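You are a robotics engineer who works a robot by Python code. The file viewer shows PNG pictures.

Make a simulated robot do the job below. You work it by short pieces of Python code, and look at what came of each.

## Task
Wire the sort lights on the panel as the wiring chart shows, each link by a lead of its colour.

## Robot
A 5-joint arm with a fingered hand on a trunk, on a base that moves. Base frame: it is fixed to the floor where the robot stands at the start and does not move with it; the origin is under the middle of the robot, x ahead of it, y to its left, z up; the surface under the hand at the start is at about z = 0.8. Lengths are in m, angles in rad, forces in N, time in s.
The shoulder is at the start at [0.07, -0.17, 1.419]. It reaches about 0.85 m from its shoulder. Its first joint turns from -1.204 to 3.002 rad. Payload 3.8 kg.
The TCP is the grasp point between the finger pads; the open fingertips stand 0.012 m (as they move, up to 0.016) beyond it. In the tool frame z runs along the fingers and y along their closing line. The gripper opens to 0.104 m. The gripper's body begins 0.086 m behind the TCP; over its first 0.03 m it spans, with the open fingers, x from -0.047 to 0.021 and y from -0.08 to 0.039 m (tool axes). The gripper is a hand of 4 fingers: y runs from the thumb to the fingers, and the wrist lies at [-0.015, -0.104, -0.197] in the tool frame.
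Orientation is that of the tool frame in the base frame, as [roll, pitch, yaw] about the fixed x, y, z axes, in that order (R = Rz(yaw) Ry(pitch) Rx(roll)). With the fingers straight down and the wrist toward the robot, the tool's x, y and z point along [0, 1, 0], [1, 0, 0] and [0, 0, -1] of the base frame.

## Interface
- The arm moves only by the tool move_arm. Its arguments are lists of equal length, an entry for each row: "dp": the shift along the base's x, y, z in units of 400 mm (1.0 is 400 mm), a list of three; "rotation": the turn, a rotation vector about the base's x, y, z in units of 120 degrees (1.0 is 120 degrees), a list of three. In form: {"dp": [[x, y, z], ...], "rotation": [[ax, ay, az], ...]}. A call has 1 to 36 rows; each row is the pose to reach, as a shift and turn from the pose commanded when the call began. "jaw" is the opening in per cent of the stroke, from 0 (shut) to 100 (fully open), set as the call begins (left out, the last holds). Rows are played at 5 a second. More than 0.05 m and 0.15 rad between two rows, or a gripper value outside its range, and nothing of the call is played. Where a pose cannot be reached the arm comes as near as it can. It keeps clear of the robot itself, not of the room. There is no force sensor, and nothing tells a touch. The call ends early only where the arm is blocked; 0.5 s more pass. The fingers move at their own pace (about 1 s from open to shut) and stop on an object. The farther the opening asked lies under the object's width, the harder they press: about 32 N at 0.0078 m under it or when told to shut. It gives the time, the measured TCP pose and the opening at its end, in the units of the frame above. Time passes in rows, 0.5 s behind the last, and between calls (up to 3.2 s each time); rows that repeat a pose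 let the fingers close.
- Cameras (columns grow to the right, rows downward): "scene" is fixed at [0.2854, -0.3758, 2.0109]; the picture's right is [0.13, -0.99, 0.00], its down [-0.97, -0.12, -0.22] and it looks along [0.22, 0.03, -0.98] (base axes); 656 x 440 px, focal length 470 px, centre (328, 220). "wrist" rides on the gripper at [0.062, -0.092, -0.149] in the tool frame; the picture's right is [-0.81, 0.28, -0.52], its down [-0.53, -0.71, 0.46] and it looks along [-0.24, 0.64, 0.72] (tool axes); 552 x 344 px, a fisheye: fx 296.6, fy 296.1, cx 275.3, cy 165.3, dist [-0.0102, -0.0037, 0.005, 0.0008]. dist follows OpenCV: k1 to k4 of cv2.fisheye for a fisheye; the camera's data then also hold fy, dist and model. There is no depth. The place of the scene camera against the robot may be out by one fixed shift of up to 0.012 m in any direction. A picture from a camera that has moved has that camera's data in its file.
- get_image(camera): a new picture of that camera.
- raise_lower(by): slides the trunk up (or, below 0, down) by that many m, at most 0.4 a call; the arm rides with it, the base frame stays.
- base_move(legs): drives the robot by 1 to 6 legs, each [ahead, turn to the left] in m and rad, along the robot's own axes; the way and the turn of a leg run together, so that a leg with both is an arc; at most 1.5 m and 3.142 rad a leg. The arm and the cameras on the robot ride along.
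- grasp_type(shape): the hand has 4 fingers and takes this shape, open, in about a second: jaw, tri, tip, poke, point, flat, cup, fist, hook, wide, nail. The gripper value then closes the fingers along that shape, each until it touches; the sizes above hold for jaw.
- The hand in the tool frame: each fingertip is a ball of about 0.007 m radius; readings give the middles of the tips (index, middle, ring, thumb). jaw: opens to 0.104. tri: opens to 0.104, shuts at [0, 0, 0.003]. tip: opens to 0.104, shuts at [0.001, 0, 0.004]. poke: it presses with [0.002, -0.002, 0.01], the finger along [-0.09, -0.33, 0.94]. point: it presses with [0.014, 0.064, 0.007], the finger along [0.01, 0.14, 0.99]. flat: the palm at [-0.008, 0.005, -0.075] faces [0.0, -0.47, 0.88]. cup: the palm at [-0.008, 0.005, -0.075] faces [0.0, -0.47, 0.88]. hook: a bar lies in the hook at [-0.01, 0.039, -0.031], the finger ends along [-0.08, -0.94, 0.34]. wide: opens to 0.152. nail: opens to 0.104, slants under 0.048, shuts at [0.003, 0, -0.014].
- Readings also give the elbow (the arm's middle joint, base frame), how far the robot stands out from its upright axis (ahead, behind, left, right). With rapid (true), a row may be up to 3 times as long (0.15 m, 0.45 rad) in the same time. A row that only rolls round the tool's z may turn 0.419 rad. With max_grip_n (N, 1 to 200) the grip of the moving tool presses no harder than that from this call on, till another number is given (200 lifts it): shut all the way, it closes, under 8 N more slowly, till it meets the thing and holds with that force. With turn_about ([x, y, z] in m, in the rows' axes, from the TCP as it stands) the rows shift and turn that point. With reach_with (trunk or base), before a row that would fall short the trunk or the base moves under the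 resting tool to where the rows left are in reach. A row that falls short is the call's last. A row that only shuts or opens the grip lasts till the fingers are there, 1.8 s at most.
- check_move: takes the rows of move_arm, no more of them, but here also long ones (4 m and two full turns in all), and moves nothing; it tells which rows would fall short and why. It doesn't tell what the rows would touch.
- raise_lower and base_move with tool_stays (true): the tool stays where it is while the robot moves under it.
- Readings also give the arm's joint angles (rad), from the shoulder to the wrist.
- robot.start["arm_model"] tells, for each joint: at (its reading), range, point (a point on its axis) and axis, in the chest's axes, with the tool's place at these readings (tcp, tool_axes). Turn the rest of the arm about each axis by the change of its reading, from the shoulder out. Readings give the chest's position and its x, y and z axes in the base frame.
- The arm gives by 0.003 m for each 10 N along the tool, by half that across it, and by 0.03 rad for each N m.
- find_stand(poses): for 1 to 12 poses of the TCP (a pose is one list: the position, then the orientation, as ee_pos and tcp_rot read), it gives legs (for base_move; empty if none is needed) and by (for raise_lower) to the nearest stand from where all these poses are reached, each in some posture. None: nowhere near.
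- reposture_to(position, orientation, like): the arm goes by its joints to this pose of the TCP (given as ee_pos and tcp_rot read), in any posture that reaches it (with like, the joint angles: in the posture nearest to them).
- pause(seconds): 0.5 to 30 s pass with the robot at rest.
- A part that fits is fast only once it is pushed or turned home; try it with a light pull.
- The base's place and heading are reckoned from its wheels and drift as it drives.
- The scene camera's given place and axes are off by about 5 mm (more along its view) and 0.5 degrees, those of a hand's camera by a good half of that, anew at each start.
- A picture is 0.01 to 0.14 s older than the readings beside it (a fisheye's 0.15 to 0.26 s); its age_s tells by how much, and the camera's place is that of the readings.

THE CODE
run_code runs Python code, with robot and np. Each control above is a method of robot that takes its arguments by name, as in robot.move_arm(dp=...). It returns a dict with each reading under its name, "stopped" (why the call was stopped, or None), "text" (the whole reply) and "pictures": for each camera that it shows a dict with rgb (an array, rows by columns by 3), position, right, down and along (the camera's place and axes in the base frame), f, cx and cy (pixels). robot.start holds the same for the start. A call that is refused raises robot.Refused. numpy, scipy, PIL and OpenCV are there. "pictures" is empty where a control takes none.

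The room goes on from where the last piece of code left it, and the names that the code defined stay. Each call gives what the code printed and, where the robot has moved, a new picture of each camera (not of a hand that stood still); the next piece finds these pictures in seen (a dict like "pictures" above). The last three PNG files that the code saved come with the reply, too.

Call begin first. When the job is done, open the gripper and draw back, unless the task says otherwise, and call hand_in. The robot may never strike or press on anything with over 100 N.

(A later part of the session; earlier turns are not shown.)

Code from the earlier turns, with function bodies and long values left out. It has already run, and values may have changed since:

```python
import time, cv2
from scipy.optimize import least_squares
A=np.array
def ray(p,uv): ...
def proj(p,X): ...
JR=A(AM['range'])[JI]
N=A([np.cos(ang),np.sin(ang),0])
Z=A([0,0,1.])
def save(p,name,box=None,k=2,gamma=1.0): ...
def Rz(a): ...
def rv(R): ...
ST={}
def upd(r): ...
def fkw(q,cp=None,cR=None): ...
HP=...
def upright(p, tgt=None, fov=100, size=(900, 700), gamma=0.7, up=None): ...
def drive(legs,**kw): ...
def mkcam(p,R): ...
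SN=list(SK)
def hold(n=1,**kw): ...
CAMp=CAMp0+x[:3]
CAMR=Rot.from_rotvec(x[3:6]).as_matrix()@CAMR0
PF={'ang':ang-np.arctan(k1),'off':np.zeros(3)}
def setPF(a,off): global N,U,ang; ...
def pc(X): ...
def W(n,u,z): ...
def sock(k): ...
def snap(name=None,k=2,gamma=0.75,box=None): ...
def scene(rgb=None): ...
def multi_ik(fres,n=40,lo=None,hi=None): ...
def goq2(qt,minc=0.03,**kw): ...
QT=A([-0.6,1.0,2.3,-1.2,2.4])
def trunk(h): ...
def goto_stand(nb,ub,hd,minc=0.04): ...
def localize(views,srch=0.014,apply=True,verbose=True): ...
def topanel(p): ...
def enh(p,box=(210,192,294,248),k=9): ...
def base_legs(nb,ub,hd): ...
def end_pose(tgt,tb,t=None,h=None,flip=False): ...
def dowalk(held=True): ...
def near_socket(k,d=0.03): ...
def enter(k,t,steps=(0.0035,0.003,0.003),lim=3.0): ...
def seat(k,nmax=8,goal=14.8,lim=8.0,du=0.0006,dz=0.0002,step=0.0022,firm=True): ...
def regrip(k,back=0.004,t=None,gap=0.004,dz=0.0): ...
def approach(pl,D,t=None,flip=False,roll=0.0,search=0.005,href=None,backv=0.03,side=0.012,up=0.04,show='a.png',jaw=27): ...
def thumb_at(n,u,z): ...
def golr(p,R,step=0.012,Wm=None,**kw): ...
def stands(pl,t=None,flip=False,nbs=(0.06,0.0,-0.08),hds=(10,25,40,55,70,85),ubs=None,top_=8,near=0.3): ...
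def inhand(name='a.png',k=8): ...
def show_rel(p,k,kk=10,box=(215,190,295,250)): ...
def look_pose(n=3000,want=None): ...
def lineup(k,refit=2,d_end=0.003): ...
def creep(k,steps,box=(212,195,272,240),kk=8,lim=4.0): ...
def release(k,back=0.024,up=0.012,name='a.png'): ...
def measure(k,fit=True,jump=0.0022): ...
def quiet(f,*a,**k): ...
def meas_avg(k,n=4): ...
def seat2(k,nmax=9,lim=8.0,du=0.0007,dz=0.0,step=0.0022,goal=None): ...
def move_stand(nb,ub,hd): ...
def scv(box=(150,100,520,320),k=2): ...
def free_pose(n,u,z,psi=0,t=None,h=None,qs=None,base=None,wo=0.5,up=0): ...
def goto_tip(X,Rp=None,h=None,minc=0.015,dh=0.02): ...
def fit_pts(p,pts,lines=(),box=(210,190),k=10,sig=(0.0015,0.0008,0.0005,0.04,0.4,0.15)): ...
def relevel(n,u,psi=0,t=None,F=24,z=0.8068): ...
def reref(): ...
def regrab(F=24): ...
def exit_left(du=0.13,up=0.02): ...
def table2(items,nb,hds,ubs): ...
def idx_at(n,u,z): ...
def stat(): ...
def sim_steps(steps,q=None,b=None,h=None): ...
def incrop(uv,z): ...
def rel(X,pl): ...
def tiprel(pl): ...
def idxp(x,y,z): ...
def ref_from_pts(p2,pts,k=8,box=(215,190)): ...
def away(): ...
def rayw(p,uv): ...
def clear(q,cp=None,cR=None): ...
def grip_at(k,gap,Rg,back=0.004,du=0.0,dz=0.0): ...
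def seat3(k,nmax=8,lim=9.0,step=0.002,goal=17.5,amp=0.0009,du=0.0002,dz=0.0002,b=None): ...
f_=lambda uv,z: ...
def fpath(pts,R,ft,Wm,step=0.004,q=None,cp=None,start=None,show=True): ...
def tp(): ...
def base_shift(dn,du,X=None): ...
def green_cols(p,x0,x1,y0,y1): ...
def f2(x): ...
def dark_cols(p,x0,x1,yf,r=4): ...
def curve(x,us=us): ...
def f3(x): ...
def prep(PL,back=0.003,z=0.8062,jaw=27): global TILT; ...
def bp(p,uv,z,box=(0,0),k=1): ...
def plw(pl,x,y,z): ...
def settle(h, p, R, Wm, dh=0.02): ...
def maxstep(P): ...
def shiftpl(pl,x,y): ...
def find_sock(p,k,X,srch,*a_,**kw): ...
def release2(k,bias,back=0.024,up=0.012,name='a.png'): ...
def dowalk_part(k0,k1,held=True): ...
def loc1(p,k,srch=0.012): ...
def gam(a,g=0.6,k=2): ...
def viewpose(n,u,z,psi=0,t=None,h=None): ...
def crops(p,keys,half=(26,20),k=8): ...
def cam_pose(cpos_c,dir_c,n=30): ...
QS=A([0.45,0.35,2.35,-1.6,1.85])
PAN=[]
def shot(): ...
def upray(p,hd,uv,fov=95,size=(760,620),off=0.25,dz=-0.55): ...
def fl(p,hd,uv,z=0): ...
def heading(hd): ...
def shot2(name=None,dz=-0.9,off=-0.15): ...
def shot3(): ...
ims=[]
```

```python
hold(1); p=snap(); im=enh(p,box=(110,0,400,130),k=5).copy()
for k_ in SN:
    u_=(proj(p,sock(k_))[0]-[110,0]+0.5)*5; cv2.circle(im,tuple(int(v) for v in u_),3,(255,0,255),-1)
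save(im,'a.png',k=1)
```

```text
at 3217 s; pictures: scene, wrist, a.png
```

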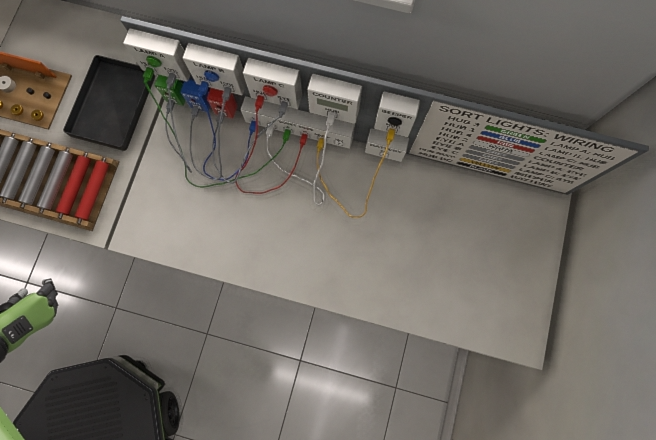

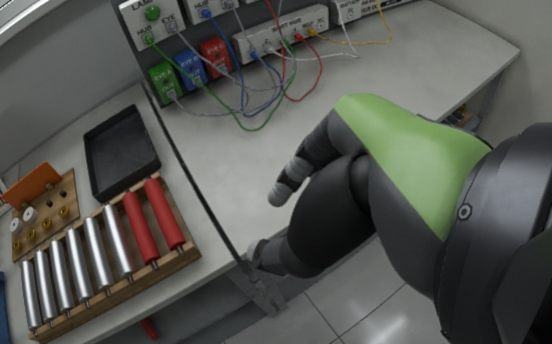

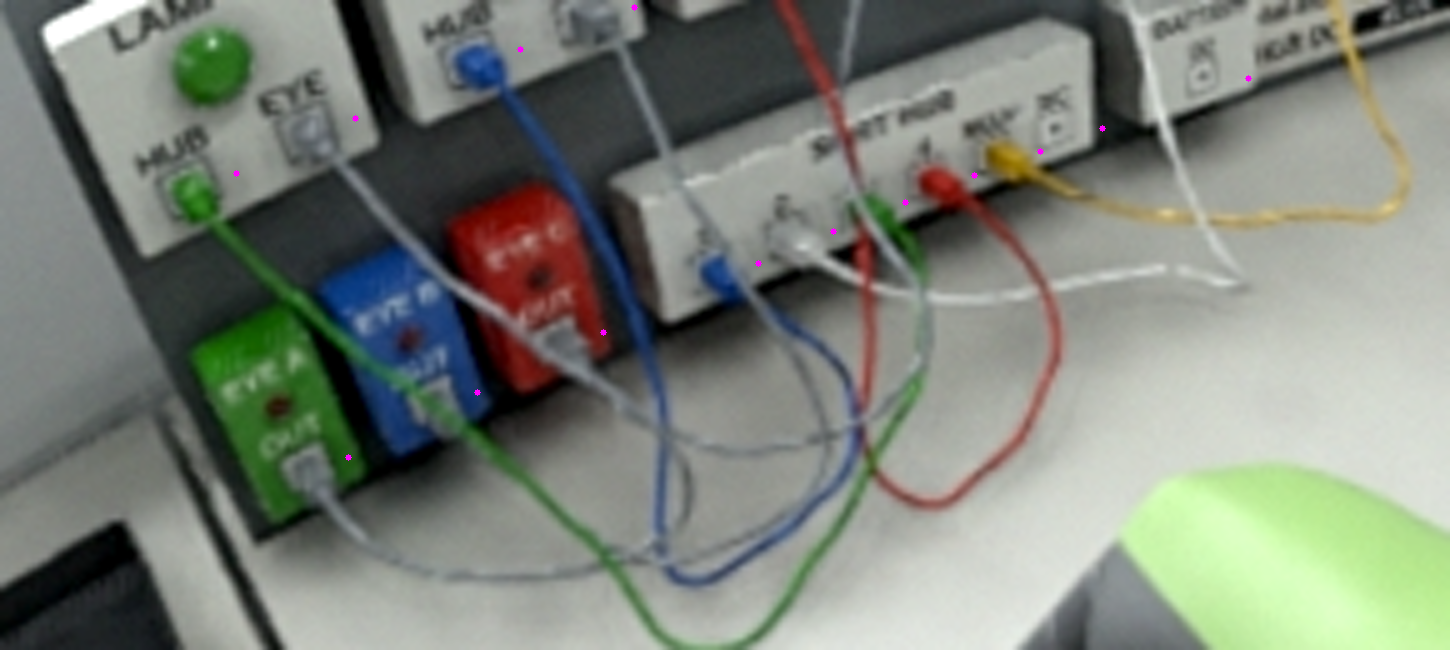

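```python
obs=[('LAh',(187,188)),('LAe',(306,131)),('EA',(304,468)),('HDC',(1055,128)),('BAT',(1203,76)),('H4',(928,177))]
X0=A([sock(k_) for k_,_ in obs]); uv=A([(A(u_)+0.5)/5-0.5+[110,0] for _,u_ in obs]); ctr=X0.mean(0)
o=least_squares(lambda x:(proj(p,ctr+(X0-ctr)@Rz(x[2]).T+[x[0],x[1],0])-uv).ravel(),np.zeros(3),x_scale=0.01); print(np.round(o.x,4),np.round(o.fun,1))
off=ctr+Rz(o.x[2])@(PF['off']-ctr)+A([o.x[0],o.x[1],0]); off[2]=0; setPF(PF['ang']+o.x[2],off); stat()
print(goto_stand(0.02,0.12,25)); stat()
print(viewpose(0.55,-0.10,1.08,h=1.47)); hold(2); p3=snap(); localize([p3],0.015)
save(crops(p3,['LCh','LCe','CNT','H1','H2','H3','H4','HB','BEEP'],half=(20,15),k=10),'a.png',k=1)
```

```text
[0.0155 0.0192 0.0168] [ 0.1  0.1 -0.3  0.1  0.2 -0.1  0.2 -0.   0.  -0.1 -0.2  0. ]
tool [0.244 0.227 1.088] base [-0.265  0.37   1.469] 27.8 gw 0.0282
True
tool [ 0.51  -0.064  1.086] base [0.012 0.112 1.469] 24.2 gw 0.0282
pose [-0.25  0.72  2.16 -1.65  2.45] [ 0.55 -0.1   1.08] psi 8 up -8 clear [0.25 0.22 0.57 0.41]
True
localize: too few 0
at 3228 s; pictures: scene, wrist, a.png
```

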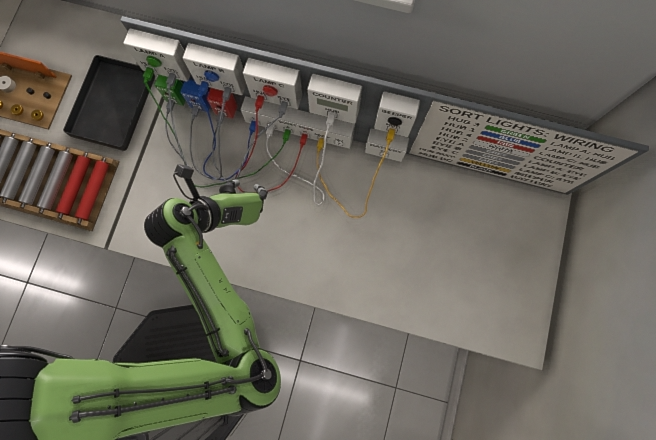

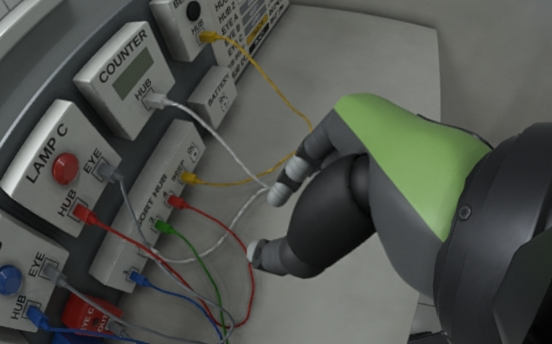

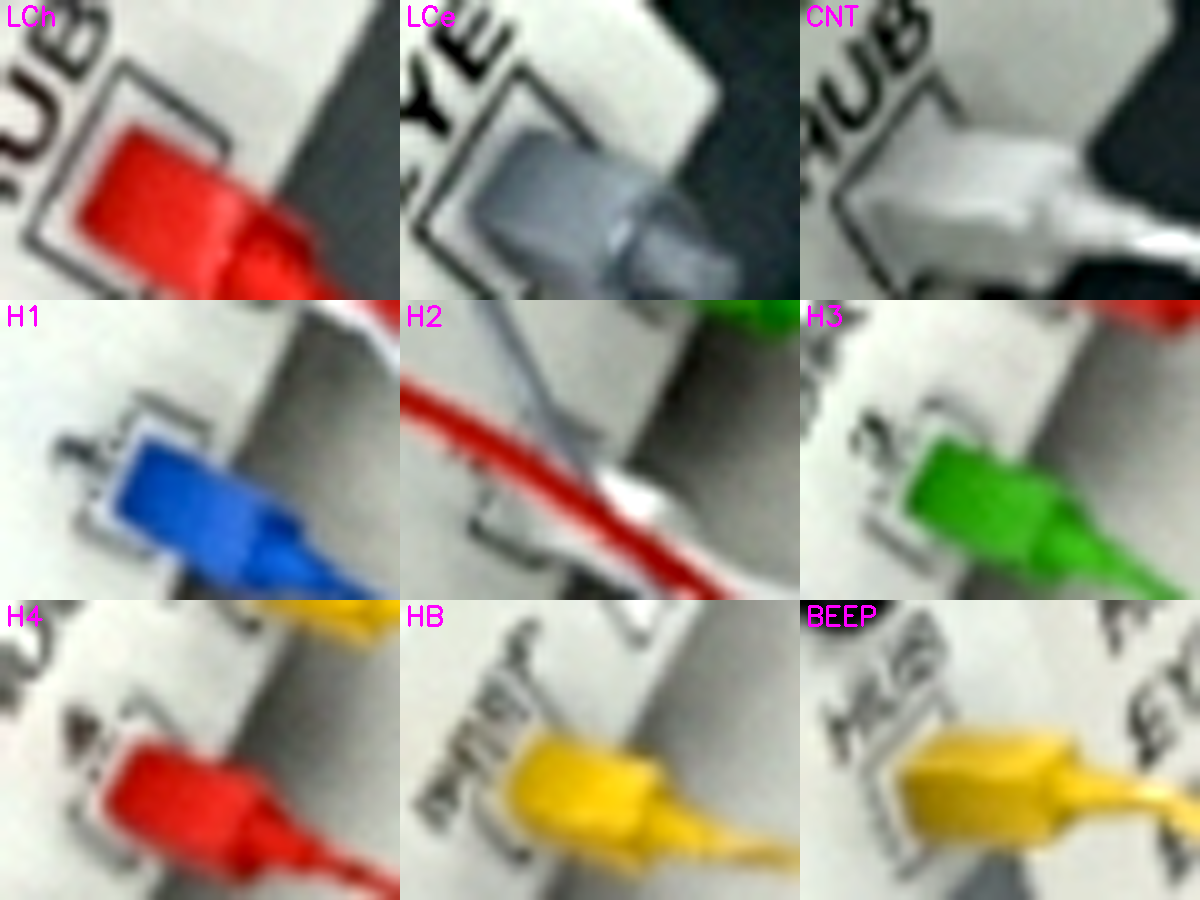

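```python
print(viewpose(0.63,-0.17,1.09,h=1.47)); hold(2); p4=snap(); a_=crops(p4,['H1','H2','H3','CNT','HB','BEEP'],half=(20,15),k=10)
save(a_,'a.png',k=1)
print(viewpose(0.50,-0.20,1.09,psi=15,h=1.47)); print(viewpose(0.50,-0.42,1.02,psi=50,h=1.47)); hold(2); p5=snap()
save(upright(p5,W(0.82,-0.55,0.96),fov=80,size=(1100,700),gamma=0.7),'b.png',k=1)
```

```text
pose [-0.11  0.82  1.87 -1.53  2.42] [ 0.63 -0.17  1.09] psi 3 up -5 clear [0.27 0.14 0.56 0.47]
True
H1 out of view
H2 out of view
pose [-0.74  1.21  2.24 -1.55  2.88] [ 0.5  -0.2   1.09] psi 9 up -9 clear [0.27 0.26 0.47 0.49]
True
pose [-1.03  1.38  1.59 -1.01  2.85] [ 0.5  -0.42  1.02] psi 9 up -25 clear [0.18 0.26 0.38 0.62]
True
at 3236 s; pictures: scene, wrist, a.png, b.png
```

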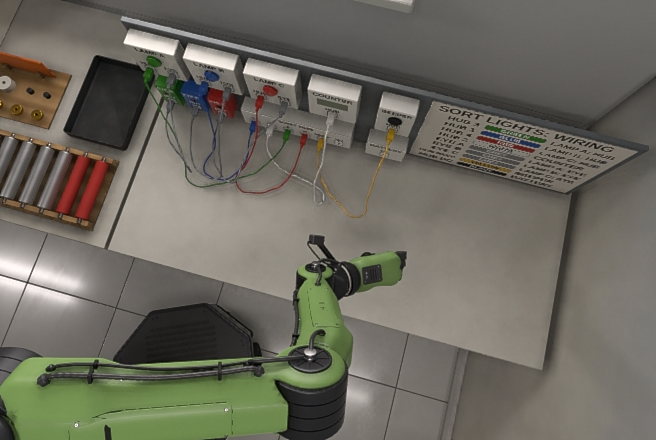

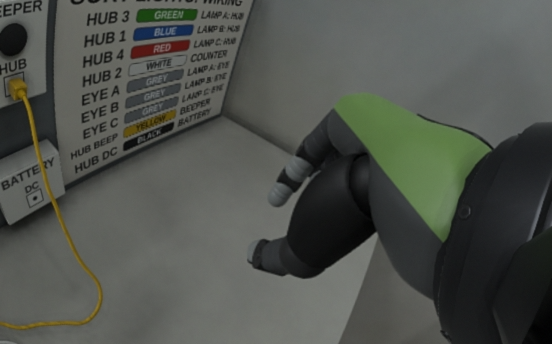

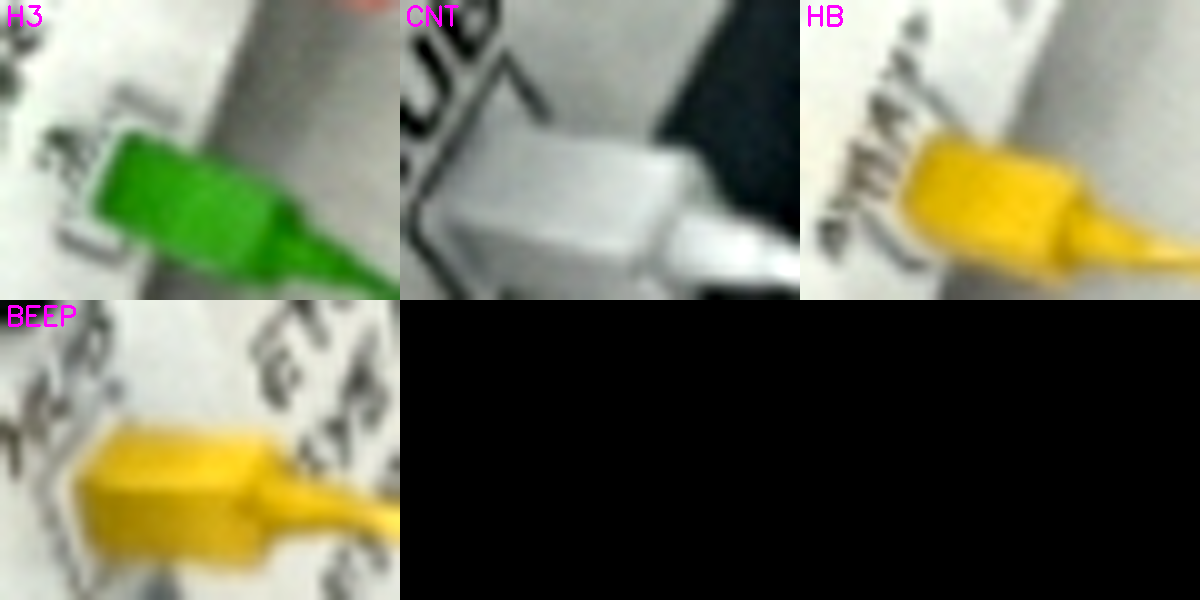

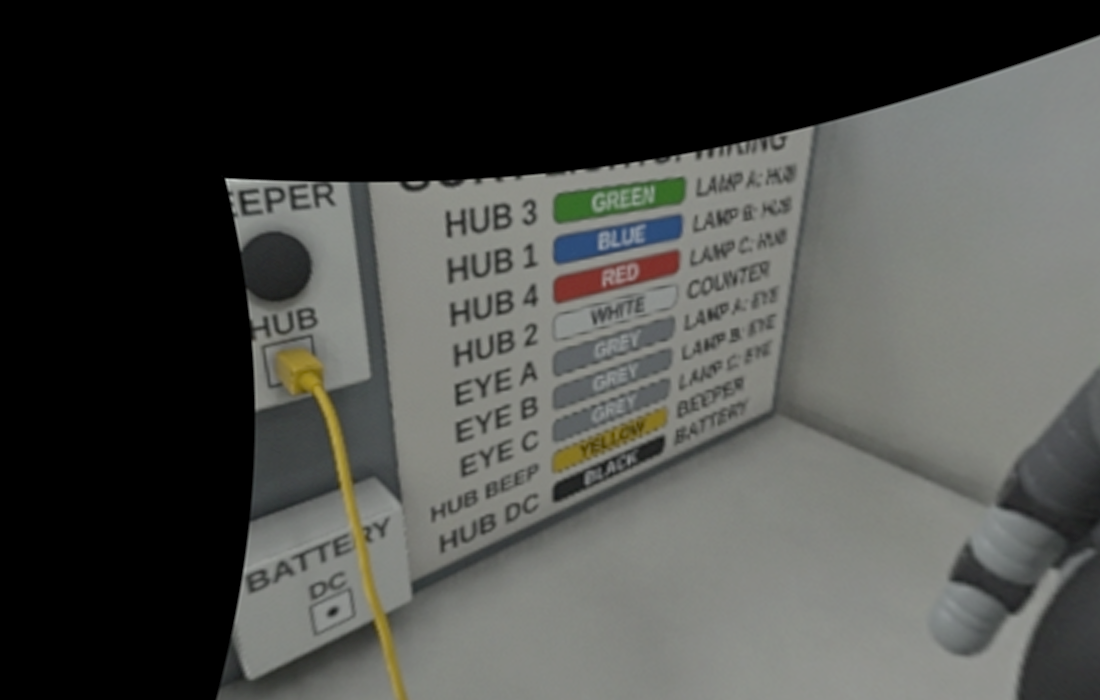

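```python
print(viewpose(0.48,-0.22,1.08,psi=10,h=1.47)); print(viewpose(0.54,0.02,1.08,psi=0,h=1.47)); hold(2); p6=snap(); save(crops(p6,['H1','H2','H3'],half=(20,15),k=10),'a.png',k=1)
pp=PAN[5]; pv=topanel(pp)
def onzp(pv,uv,z): d=np.ravel(ray(pv,A(uv,float))); return np.round(pv['position']+d*(z-pv['position'][2])/d[2],3)
print('bench back edge',onzp(pv,A((652,188))/2.4,0.8),onzp(pv,A((500,480))/2.4,0.8),'panel foot',onzp(pv,A((770,176))/2.4,0.8))
for nn in (0.88,0.92,0.96):
    d=np.ravel(ray(pv,A((270,392))/2.4)); print('sill left end',np.round(pv['position']+d*(nn-pv['position'][0])/d[0],3))
sc=scene(); print({k_:(v if k_!='rgb' else None) for k_,v in sc.items()}.keys())
```

```text
pose [-0.78  1.19  2.23 -1.61  2.88] [ 0.48 -0.22  1.08] psi 5 up -12 clear [0.26 0.29 0.47 0.5 ]
True
pose [-0.08  0.4   2.19 -1.74  2.23] [0.54 0.02 1.08] psi 16 up -9 clear [0.24 0.22 0.67 0.33]
True
bench back edge [1.009 0.274 0.8  ] [1.016 0.733 0.8  ] panel foot [0.823 0.245 0.8  ]
sill left end [0.88  0.754 1.194]
sill left end [0.92  0.756 1.178]
sill left end [0.96  0.758 1.162]
dict_keys(['rgb', 'position', 'right', 'down', 'along', 'f', 'cx', 'cy'])
at 3244 s; pictures: scene, wrist, a.png
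```

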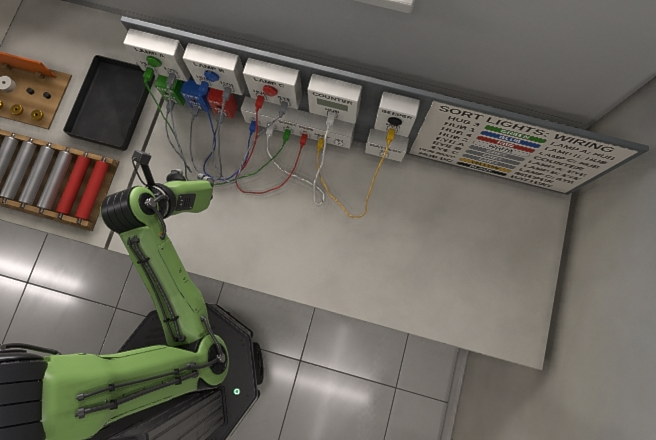

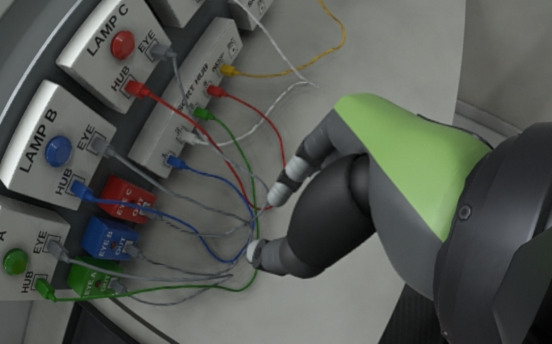

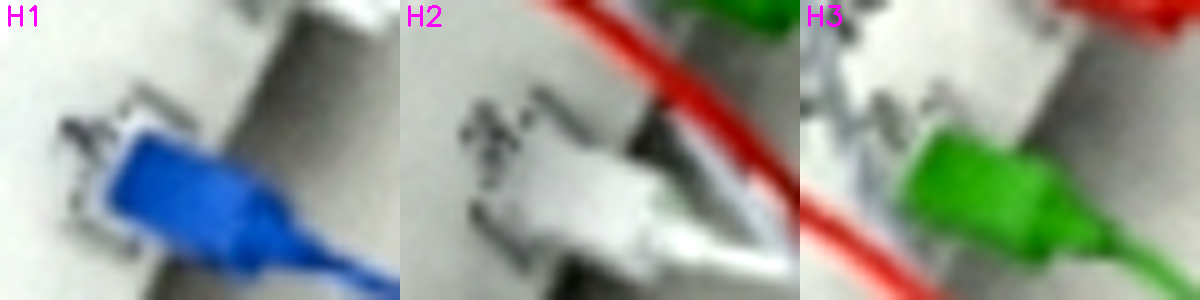

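```python
def over(u_c,tgt):
    def fr_(q):
        p,R,_=fkw(q); c=p+R@CAMp; cc=pc(c)[0]; d=(R@CAMR).T@(tgt-c); d/=np.linalg.norm(d); hp=pc(p+HP@R.T)
        return np.r_[(cc[0]-0.83)*1.0,(cc[1]-u_c)*0.2,(cc[2]-1.50)*0.3,0.25*(d-A([-0.4,0.0,0.917])),5*min(0,hp[:,2].min()-1.24),5*max(0,hp[:,0].max()-0.91),0.004*(q-ST['q'])]
    lo=JR[:,0]+.1; hi=JR[:,1]-.1; lo[4]=0.3; hi[0]=1.7; lo[1]=0.25; lo[2]=0.3
    out=multi_ik(fr_,24,lo,hi)
    for c,q in out[:4]:
        p,R,pts=fkw(q); hp=pc(p+HP@R.T); cm=mkcam(p,R); print(round(c,4),np.round(q,2),'cam',np.round(pc(p+R@CAMp)[0],2),'hand z',round(hp[:,2].min(),2),'n',round(hp[:,0].max(),2),np.round(proj(cm,A([W(0.92,u_,0.8) for u_ in (0.2,-0.3,-0.8)]))).tolist(),np.round(clear(q),2))
    return out
o_=over(-0.15,W(0.92,-0.3,0.8))
```

```text
0.0003 [ 1.29  0.67  0.6  -1.9   2.01] cam [ 0.81 -0.19  1.46] hand z 1.24 n 0.83 [[192.0, 361.0], [159.0, 155.0], [161.0, -18.0]] [0.43 0.11 0.61 0.61]
0.0006 [ 1.24  0.78  0.61 -1.73  1.21] cam [ 0.81 -0.19  1.45] hand z 1.24 n 0.83 [[58.0, 343.0], [169.0, 168.0], [281.0, 33.0]] [0.43 0.1  0.55 0.63]
0.0013 [ 1.27  0.58  0.65 -1.78  2.57] cam [ 0.81 -0.16  1.47] hand z 1.24 n 0.87 [[307.0, 314.0], [197.0, 141.0], [121.0, -3.0]] [0.43 0.1  0.68 0.59]
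0.0068 [-1.05  2.47  0.55  1.18  0.3 ] cam [ 0.73 -0.22  1.5 ] hand z 1.32 n 0.86 [[283.0, 132.0], [96.0, 128.0], [-71.0, 134.0]] [0.51 0.18 0.62 0.61]
at 3244 s; pictures: none, as the robot has not moved
```

```python
way=[A([0.55,0.45,2.2,-1.8,2.05]),A([1.15,0.62,1.25,-1.85,2.0]),o_[0][1]]; q0=ST['q']; mx=0; mn=9
for qq in way:
    for s_ in np.linspace(0,1,12):
        q=q0+(qq-q0)*s_; p_,R_,pts=fkw(q); hp=pc(np.vstack([p_+HP@R_.T,pts[3]])); mx=max(mx,hp[:,0].max()); mn=min(mn,min(clear(q)))
    q0=qq
print(mx,mn)
if mx<0.88 and mn>0.08:
    for qq in way: print(goq2(qq,0.07))
    hold(2); p7=snap(); save(gam(p7['rgb'][:,:400],0.55,3),'a.png',k=1); stat()
```

```text
0.839639354347355 0.039190602633739725
at 3244 s; pictures: none, as the robot has not moved
```

```python
way=[A([0.35,0.45,2.4,-1.6,2.05]),A([0.9,0.55,2.2,-1.6,2.0]),A([1.4,0.65,1.35,-1.7,2.0]),o_[0][1]]; q0=ST['q']; mx=0; mn=9
for qq in way:
    for s_ in np.linspace(0,1,12):
        q=q0+(qq-q0)*s_; p_,R_,pts=fkw(q); hp=pc(np.vstack([p_+HP@R_.T,pts[3]])); mx=max(mx,hp[:,0].max()); mn=min(mn,min(clear(q)))
    print(np.round(pc(p_)[0],2),round(mx,3),round(mn,3)); q0=qq
if mx<0.88 and mn>0.08:
    for qq in way:
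        if not goq2(qq,0.07): print('stopped'); break
    hold(2); p7=snap(); save(gam(p7['rgb'][:,:400],0.55,3),'a.png',k=1); stat()
```

```text
[ 0.71 -0.15  1.28] 0.75 0.054
[ 0.8  -0.33  1.42] 0.848 0.04
[ 0.71 -0.6   1.55] 0.848 0.04
[ 0.68 -0.62  1.32] 0.848 0.04
at 3244 s; pictures: none, as the robot has not moved
```

```python
for qq in [ST['q']]+way:
    p_,R_,pts=fkw(qq); print(np.round(qq,2),np.round(pc(p_)[0],2),'cam',np.round(pc(p_+R_@CAMp)[0],2),'elbow,wrist',np.round(pc(pts[2:4]),2).tolist(),np.round(clear(qq),3))
print(CAMp,HP.min(0),HP.max(0))
```

```text
[-0.08  0.4   2.19 -1.74  2.23] [0.02 0.05 1.39] cam [ 0.12 -0.1   1.39] elbow,wrist [[0.25, -0.34, 1.47], [0.07, -0.16, 1.34]] [0.552 0.568 0.46  0.6  ]
[ 0.35  0.45  2.4  -1.6   2.05] [0.08 0.07 1.48] cam [ 0.16 -0.09  1.43] elbow,wrist [[0.27, -0.33, 1.44], [0.14, -0.1, 1.35]] [0.529 0.539 0.468 0.603]
[ 0.9   0.55  2.2  -1.6   2.  ] [0.09 0.07 1.37] cam [ 0.2  -0.08  1.38] elbow,wrist [[0.31, -0.31, 1.45], [0.23, -0.08, 1.3]] [0.452 0.503 0.489 0.531]
[ 1.4   0.65  1.35 -1.7   2.  ] [0.44 0.   1.15] cam [ 0.42 -0.12  1.29] elbow,wrist [[0.34, -0.29, 1.49], [0.49, -0.18, 1.28]] [0.325 0.243 0.505 0.38 ]
[ 1.29  0.67  0.6  -1.9   2.01] [ 0.65 -0.31  1.11] cam [ 0.54 -0.29  1.26] elbow,wrist [[0.34, -0.29, 1.48], [0.56, -0.36, 1.31]] [0.293 0.076 0.447 0.631]
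[ 0.0615 -0.0946 -0.1513] [-0.047 -0.11  -0.17 ] [0.085 0.06  0.01 ]
at 3244 s; pictures: none, as the robot has not moved
```

```python
q0=A(robot.start['arm_model']['at'])[[0,1,3,5,6]]
p_,R_,_=fkw(ST['q']); print('model error',np.round(p_-ST['p'],4),np.round(rv(R_@ST['R'].T),4))
def chkway(way):
    qa=ST['q'].copy(); mx=0; mn=9
    for qq in way:
        for s_ in np.linspace(0,1,12):
            q=qa+(qq-qa)*s_; p_,R_,pts=fkw(q); hp=pc(np.vstack([p_+HP@R_.T,pts[3]])); mx=max(mx,hp[:,0].max()); mn=min(mn,min(clear(q)))
        print(np.round(pc(p_)[0],2),round(mx,3),round(mn,3)); qa=qq
    return mx,mn
way=[A([0.55,0.45,2.2,-1.8,2.05]),A([1.15,0.62,1.25,-1.85,2.0]),o_[0][1]]; print(chkway(way))
```

```text
model error [-0.001   0.0012 -0.0011] [-0.0008  0.0001 -0.0026]
[0.68 0.07 1.37] 0.714 0.129
[ 0.82 -0.1   1.42] 0.829 0.129
[ 0.78 -0.17  1.28] 0.835 0.11
(np.float64(0.8350971589687176), np.float64(0.10988428585174058))
at 3244 s; pictures: none, as the robot has not moved
```

```python
for qq in way:
    if not goq2(qq,0.07): print('stopped'); break
hold(2); p7=snap(); save(gam(p7['rgb'][:,:400],0.55,3),'a.png',k=1); stat()
```

```text
tool [ 0.778 -0.171  1.28 ] base [0.012 0.111 1.471] 24.2 gw 0.0282
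at 3253 s; pictures: scene, wrist, a.png
```

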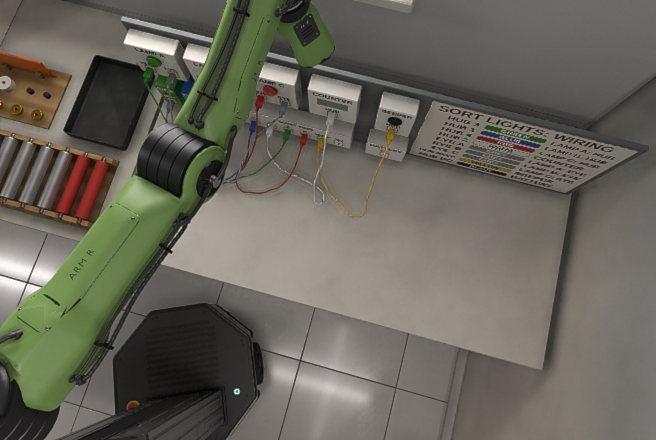

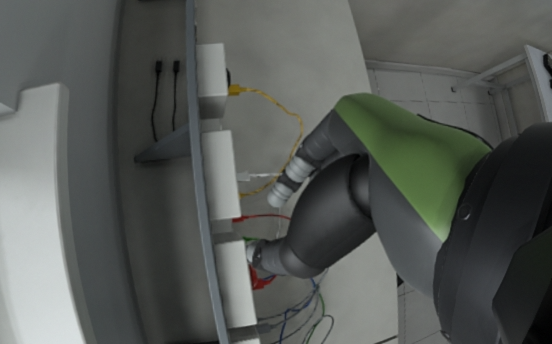

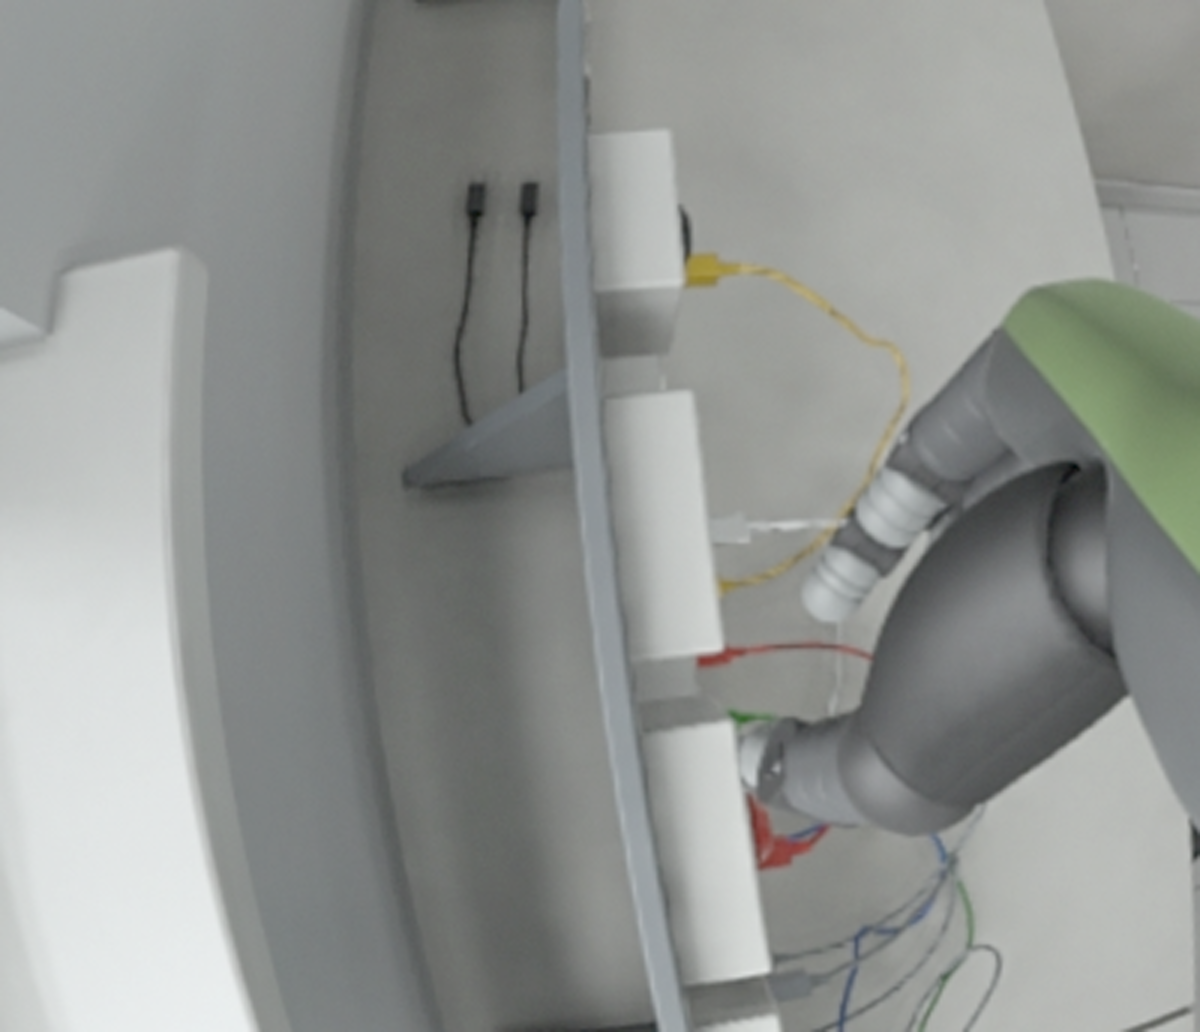

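```python
pv=topanel(p7)
def P3(uv,z): return onzp(pv,(A(uv,float)+0.5)/3-0.5,z)
print('cam',np.round(pv['position'],3))
print('plug1',P3((477,199),0.81),'plug2',P3((529,199),0.81),'cord',P3((458,355),0.803),P3((521,355),0.803),P3((468,420),0.803))
print('brace toe',P3((405,487),0.80),'brace2 toe',P3((415,1),0.8),'brace3',P3((490,1030),0.8),'bench back',P3((357,400),0.8),P3((385,800),0.8),P3((375,20),0.8))
for zt in (1.125,1.135,1.145): print('panel top',zt,P3((566,350),zt),P3((594,350),zt),P3((612,800),zt),P3((640,800),zt))
print('lamp top corners',P3((668,131),1.10),P3((682,286),1.10),P3((692,392),1.10),P3((722,650),1.10))
for zs in (1.15,1.17,1.19): print('sill',zs,P3((178,248),zs),P3((175,600),zs),P3((65,275),zs))
save(enh(p7,box=(120,30,220,180),k=7),'a.png',k=1)
```

```text
cam [ 0.815 -0.187  1.464]
plug1 [ 0.915 -0.518  0.81 ] plug2 [ 0.872 -0.513  0.81 ] cord [ 0.932 -0.389  0.803] [ 0.882 -0.384  0.803] [ 0.926 -0.338  0.803]
brace toe [ 0.979 -0.292  0.8  ] brace2 toe [ 0.985 -0.743  0.8  ] brace3 [0.979 0.141 0.8  ] bench back [ 1.017 -0.363  0.8  ] [ 1.024 -0.058  0.8  ] [ 1.022 -0.726  0.8  ]
panel top 1.125 [ 0.831 -0.289  1.125] [ 0.82  -0.288  1.125] [ 0.832 -0.114  1.125] [ 0.821 -0.113  1.125]
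panel top 1.135 [ 0.831 -0.286  1.135] [ 0.82  -0.285  1.135] [ 0.831 -0.116  1.135] [ 0.821 -0.115  1.135]
panel top 1.145 [ 0.83  -0.283  1.145] [ 0.82  -0.282  1.145] [ 0.831 -0.118  1.145] [ 0.821 -0.117  1.145]
lamp top corners [ 0.782 -0.4    1.1  ] [ 0.781 -0.321  1.1  ] [ 0.781 -0.273  1.1  ] [ 0.78  -0.165  1.1  ]
sill 1.15 [ 0.994 -0.344  1.15 ] [ 0.992 -0.204  1.15 ] [ 1.054 -0.343  1.15 ]
sill 1.17 [ 0.982 -0.334  1.17 ] [ 0.981 -0.203  1.17 ] [ 1.039 -0.333  1.17 ]
sill 1.19 [ 0.971 -0.324  1.19 ] [ 0.969 -0.202  1.19 ] [ 1.024 -0.323  1.19 ]
at 3253 s; pictures: a.png
```

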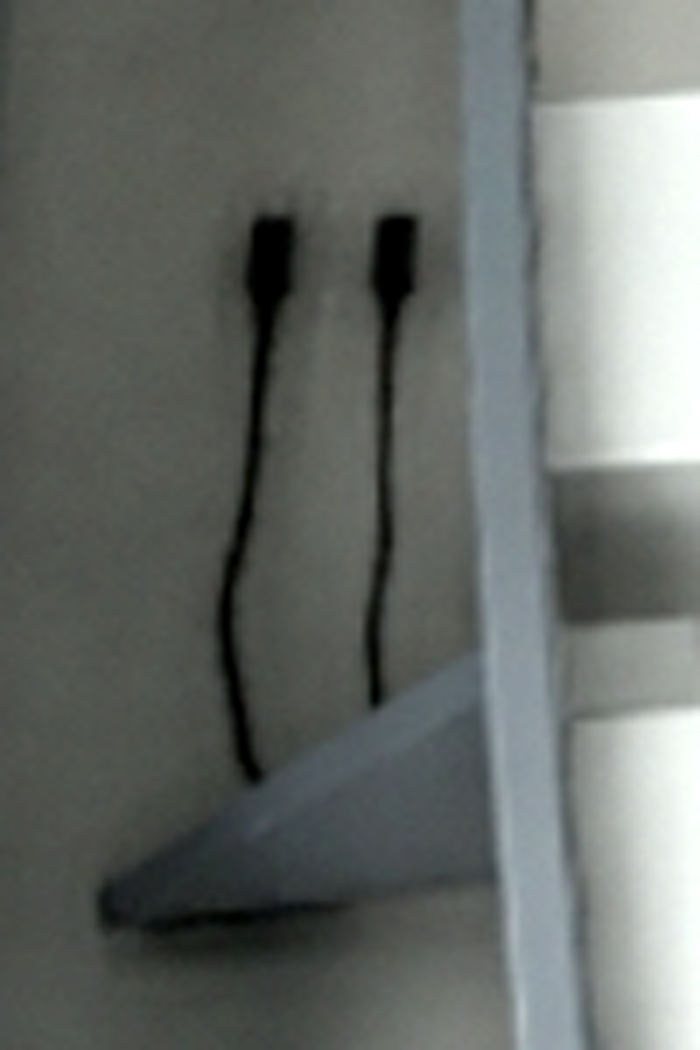

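```python
for qq in way[::-1][1:]:
    if not goq2(qq,0.07): print('stopped'); break
print(goq2(QT,0.07)); heading(10); drive([[-0.35,0.0]]); stat()
print(goq2(A([-0.3,0.7,2.3,-1.2,2.2]),0.05)); stat(); print(ST['r']['stands out'])
```

```text
True
tool [ 0.103 -0.243  1.088] base [-0.335  0.048  1.469] 10.2 gw 0.0282
True
tool [ 0.176 -0.179  1.139] base [-0.335  0.048  1.47 ] 10.2 gw 0.0282
[0.485, 0.272, 0.309, 0.464]
at 3269 s; pictures: scene, wrist
```

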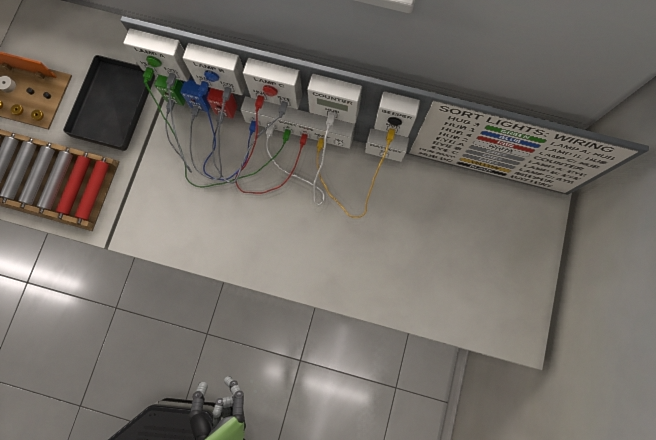

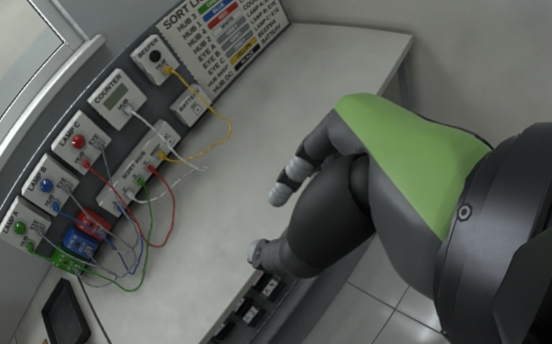

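```python
UB=[]
for h_ in (1.1,0.8):
    trunk(h_); hold(2); p=snap(); UB.append(p)
save(upright(UB[0],W(0.5,-0.2,0.45),fov=110,size=(1100,800),gamma=0.55),'a.png',k=1); save(upright(UB[1],W(0.5,-0.2,0.35),fov=110,size=(1100,800),gamma=0.55),'b.png',k=1); stat()
```

```text
tool [ 0.178 -0.177  0.468] base [-0.334  0.048  0.802] 10.2 gw 0.0282
at 3279 s; pictures: scene, wrist, a.png, b.png
```

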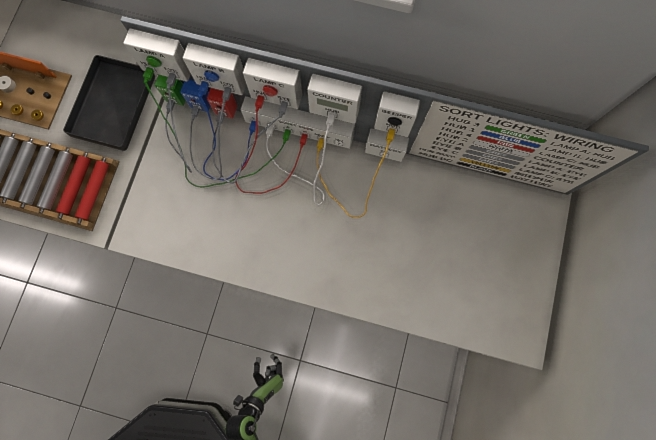

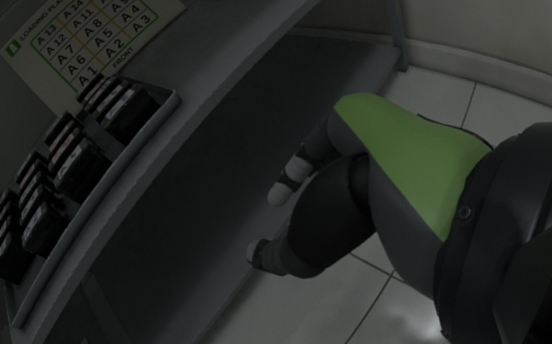

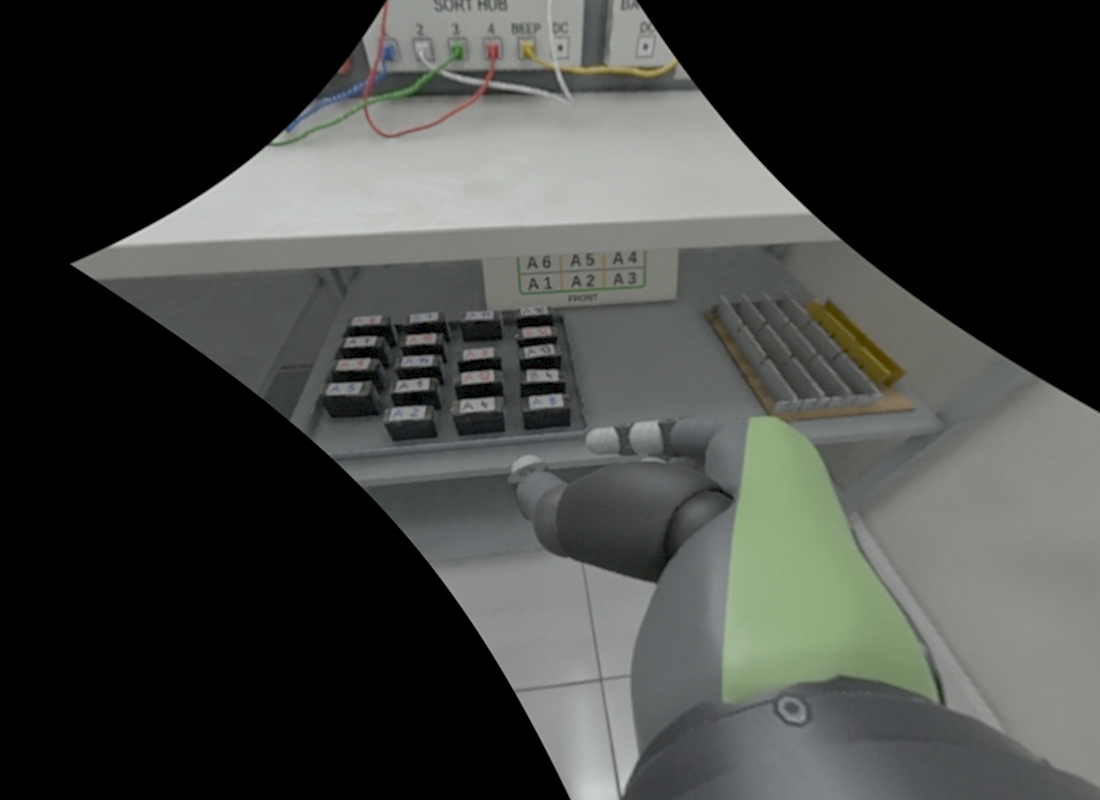

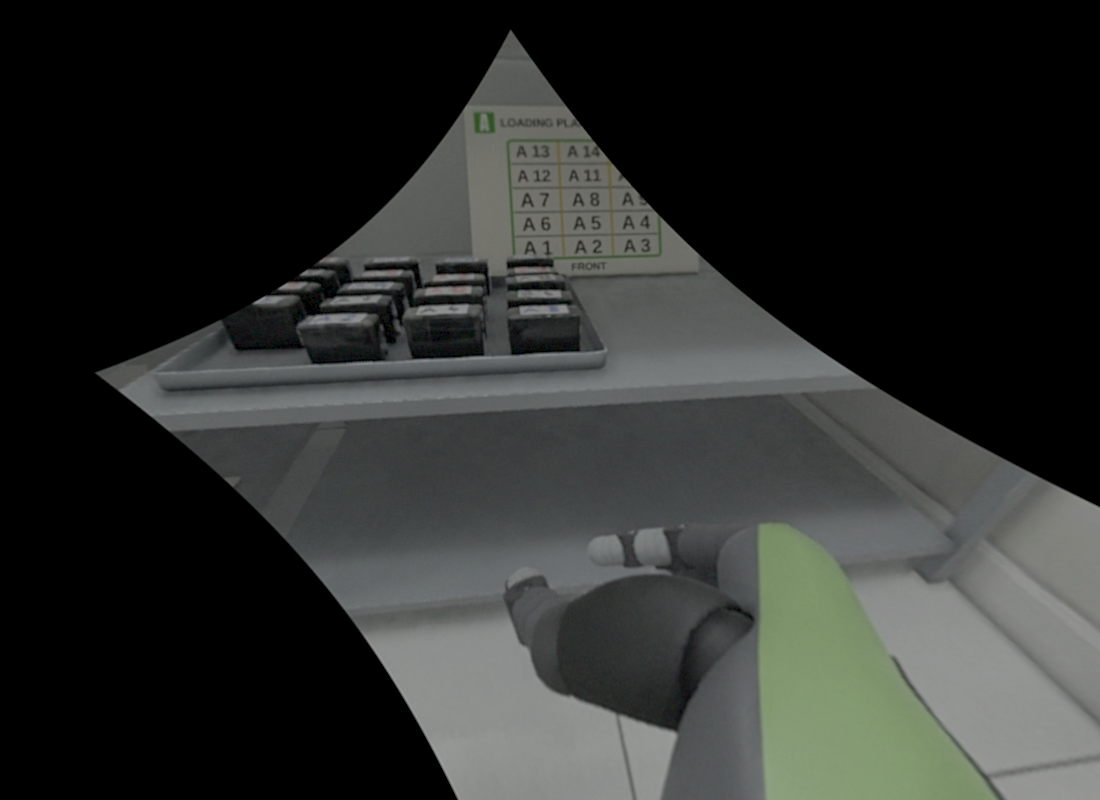

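```python
def upr(p,tgt,uv,fov=110,size=(1100,800)):
    d=A(tgt)-p['position']; d/=np.linalg.norm(d); rt=np.cross(d,Z); rt/=np.linalg.norm(rt); dn=np.cross(d,rt); f=size[0]/2/np.tan(np.radians(fov/2))
    return d+(uv[0]-size[0]/2)/f*rt+(uv[1]-size[1]/2)/f*dn
def edge(r1,r2):
    M=A([[r1[1]@N,-r2[1]@N],[r1[1][2],-r2[1][2]]]); d=r2[0]-r1[0]; s_=np.linalg.solve(M,[d@N,d[2]]); return np.round(pc(r1[0]+r1[1]*s_[0])[0],3)
for nm,a_,b_ in (('mid shelf',(480,470),(480,405)),('bottom shelf',(480,555),(480,597))):
    print(nm,edge((UB[0]['position'],upr(UB[0],W(0.5,-0.2,0.45),a_)),(UB[1]['position'],upr(UB[1],W(0.5,-0.2,0.35),b_))))
trunk(1.47); print(goq2(QT,0.05)); print(goto_stand(-0.02,1.15,12)); stat()
```

```text
mid shelf [ 0.399 -0.082  0.414]
bottom shelf [ 0.39  -0.039  0.096]
True
True
tool [0.411 0.883 1.083] base [-0.048  1.146  1.467] 14.1 gw 0.0282
at 3301 s; pictures: scene, wrist
```

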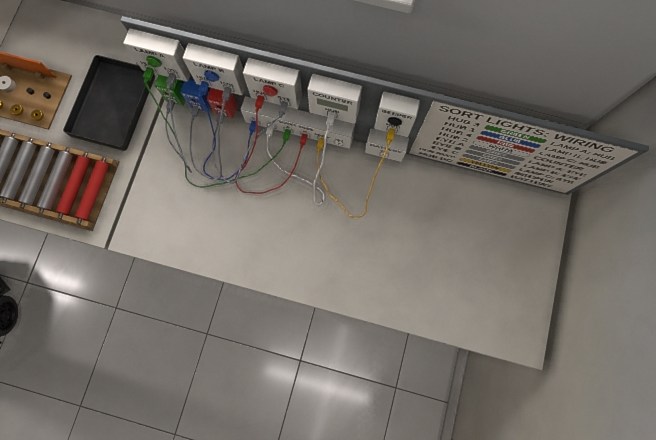

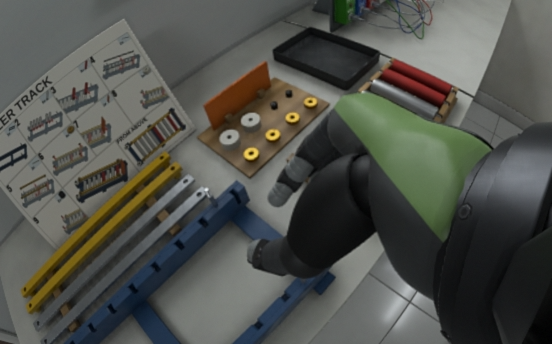

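```python
RV=[]
for n_,u_,z_,psi in ((0.55,0.80,1.10,0),(0.58,0.98,1.08,20),(0.60,1.10,1.08,60)):
    if viewpose(n_,u_,z_,psi=psi,h=1.467): hold(2); RV.append(snap())
for p,nm in zip(RV,'abc'): save(gam(p['rgb'][:,:380],0.7,3),nm+'.png',k=1); print(np.round(pc(p['position'])[0],3))
```

```text
pose [-0.04  0.77  1.86 -1.39  2.24] [0.55 0.8  1.1 ] psi 5 up -3 clear [0.28 0.22 1.58 0.16]
pose [ 0.12  0.39  1.84 -1.26  1.73] [0.58 0.98 1.08] psi 30 up -2 clear [0.25 0.17 1.69 0.13]
pose [ 0.01  0.25  1.59 -0.13  1.19] [0.596 1.073 1.087] psi 65 up 16 clear [0.25 0.13 1.73 0.13]
[0.491 0.872 1.262]
[0.502 1.006 1.247]
[0.424 1.058 1.164]
at 3311 s; pictures: scene, wrist, a.png, b.png, c.png
```

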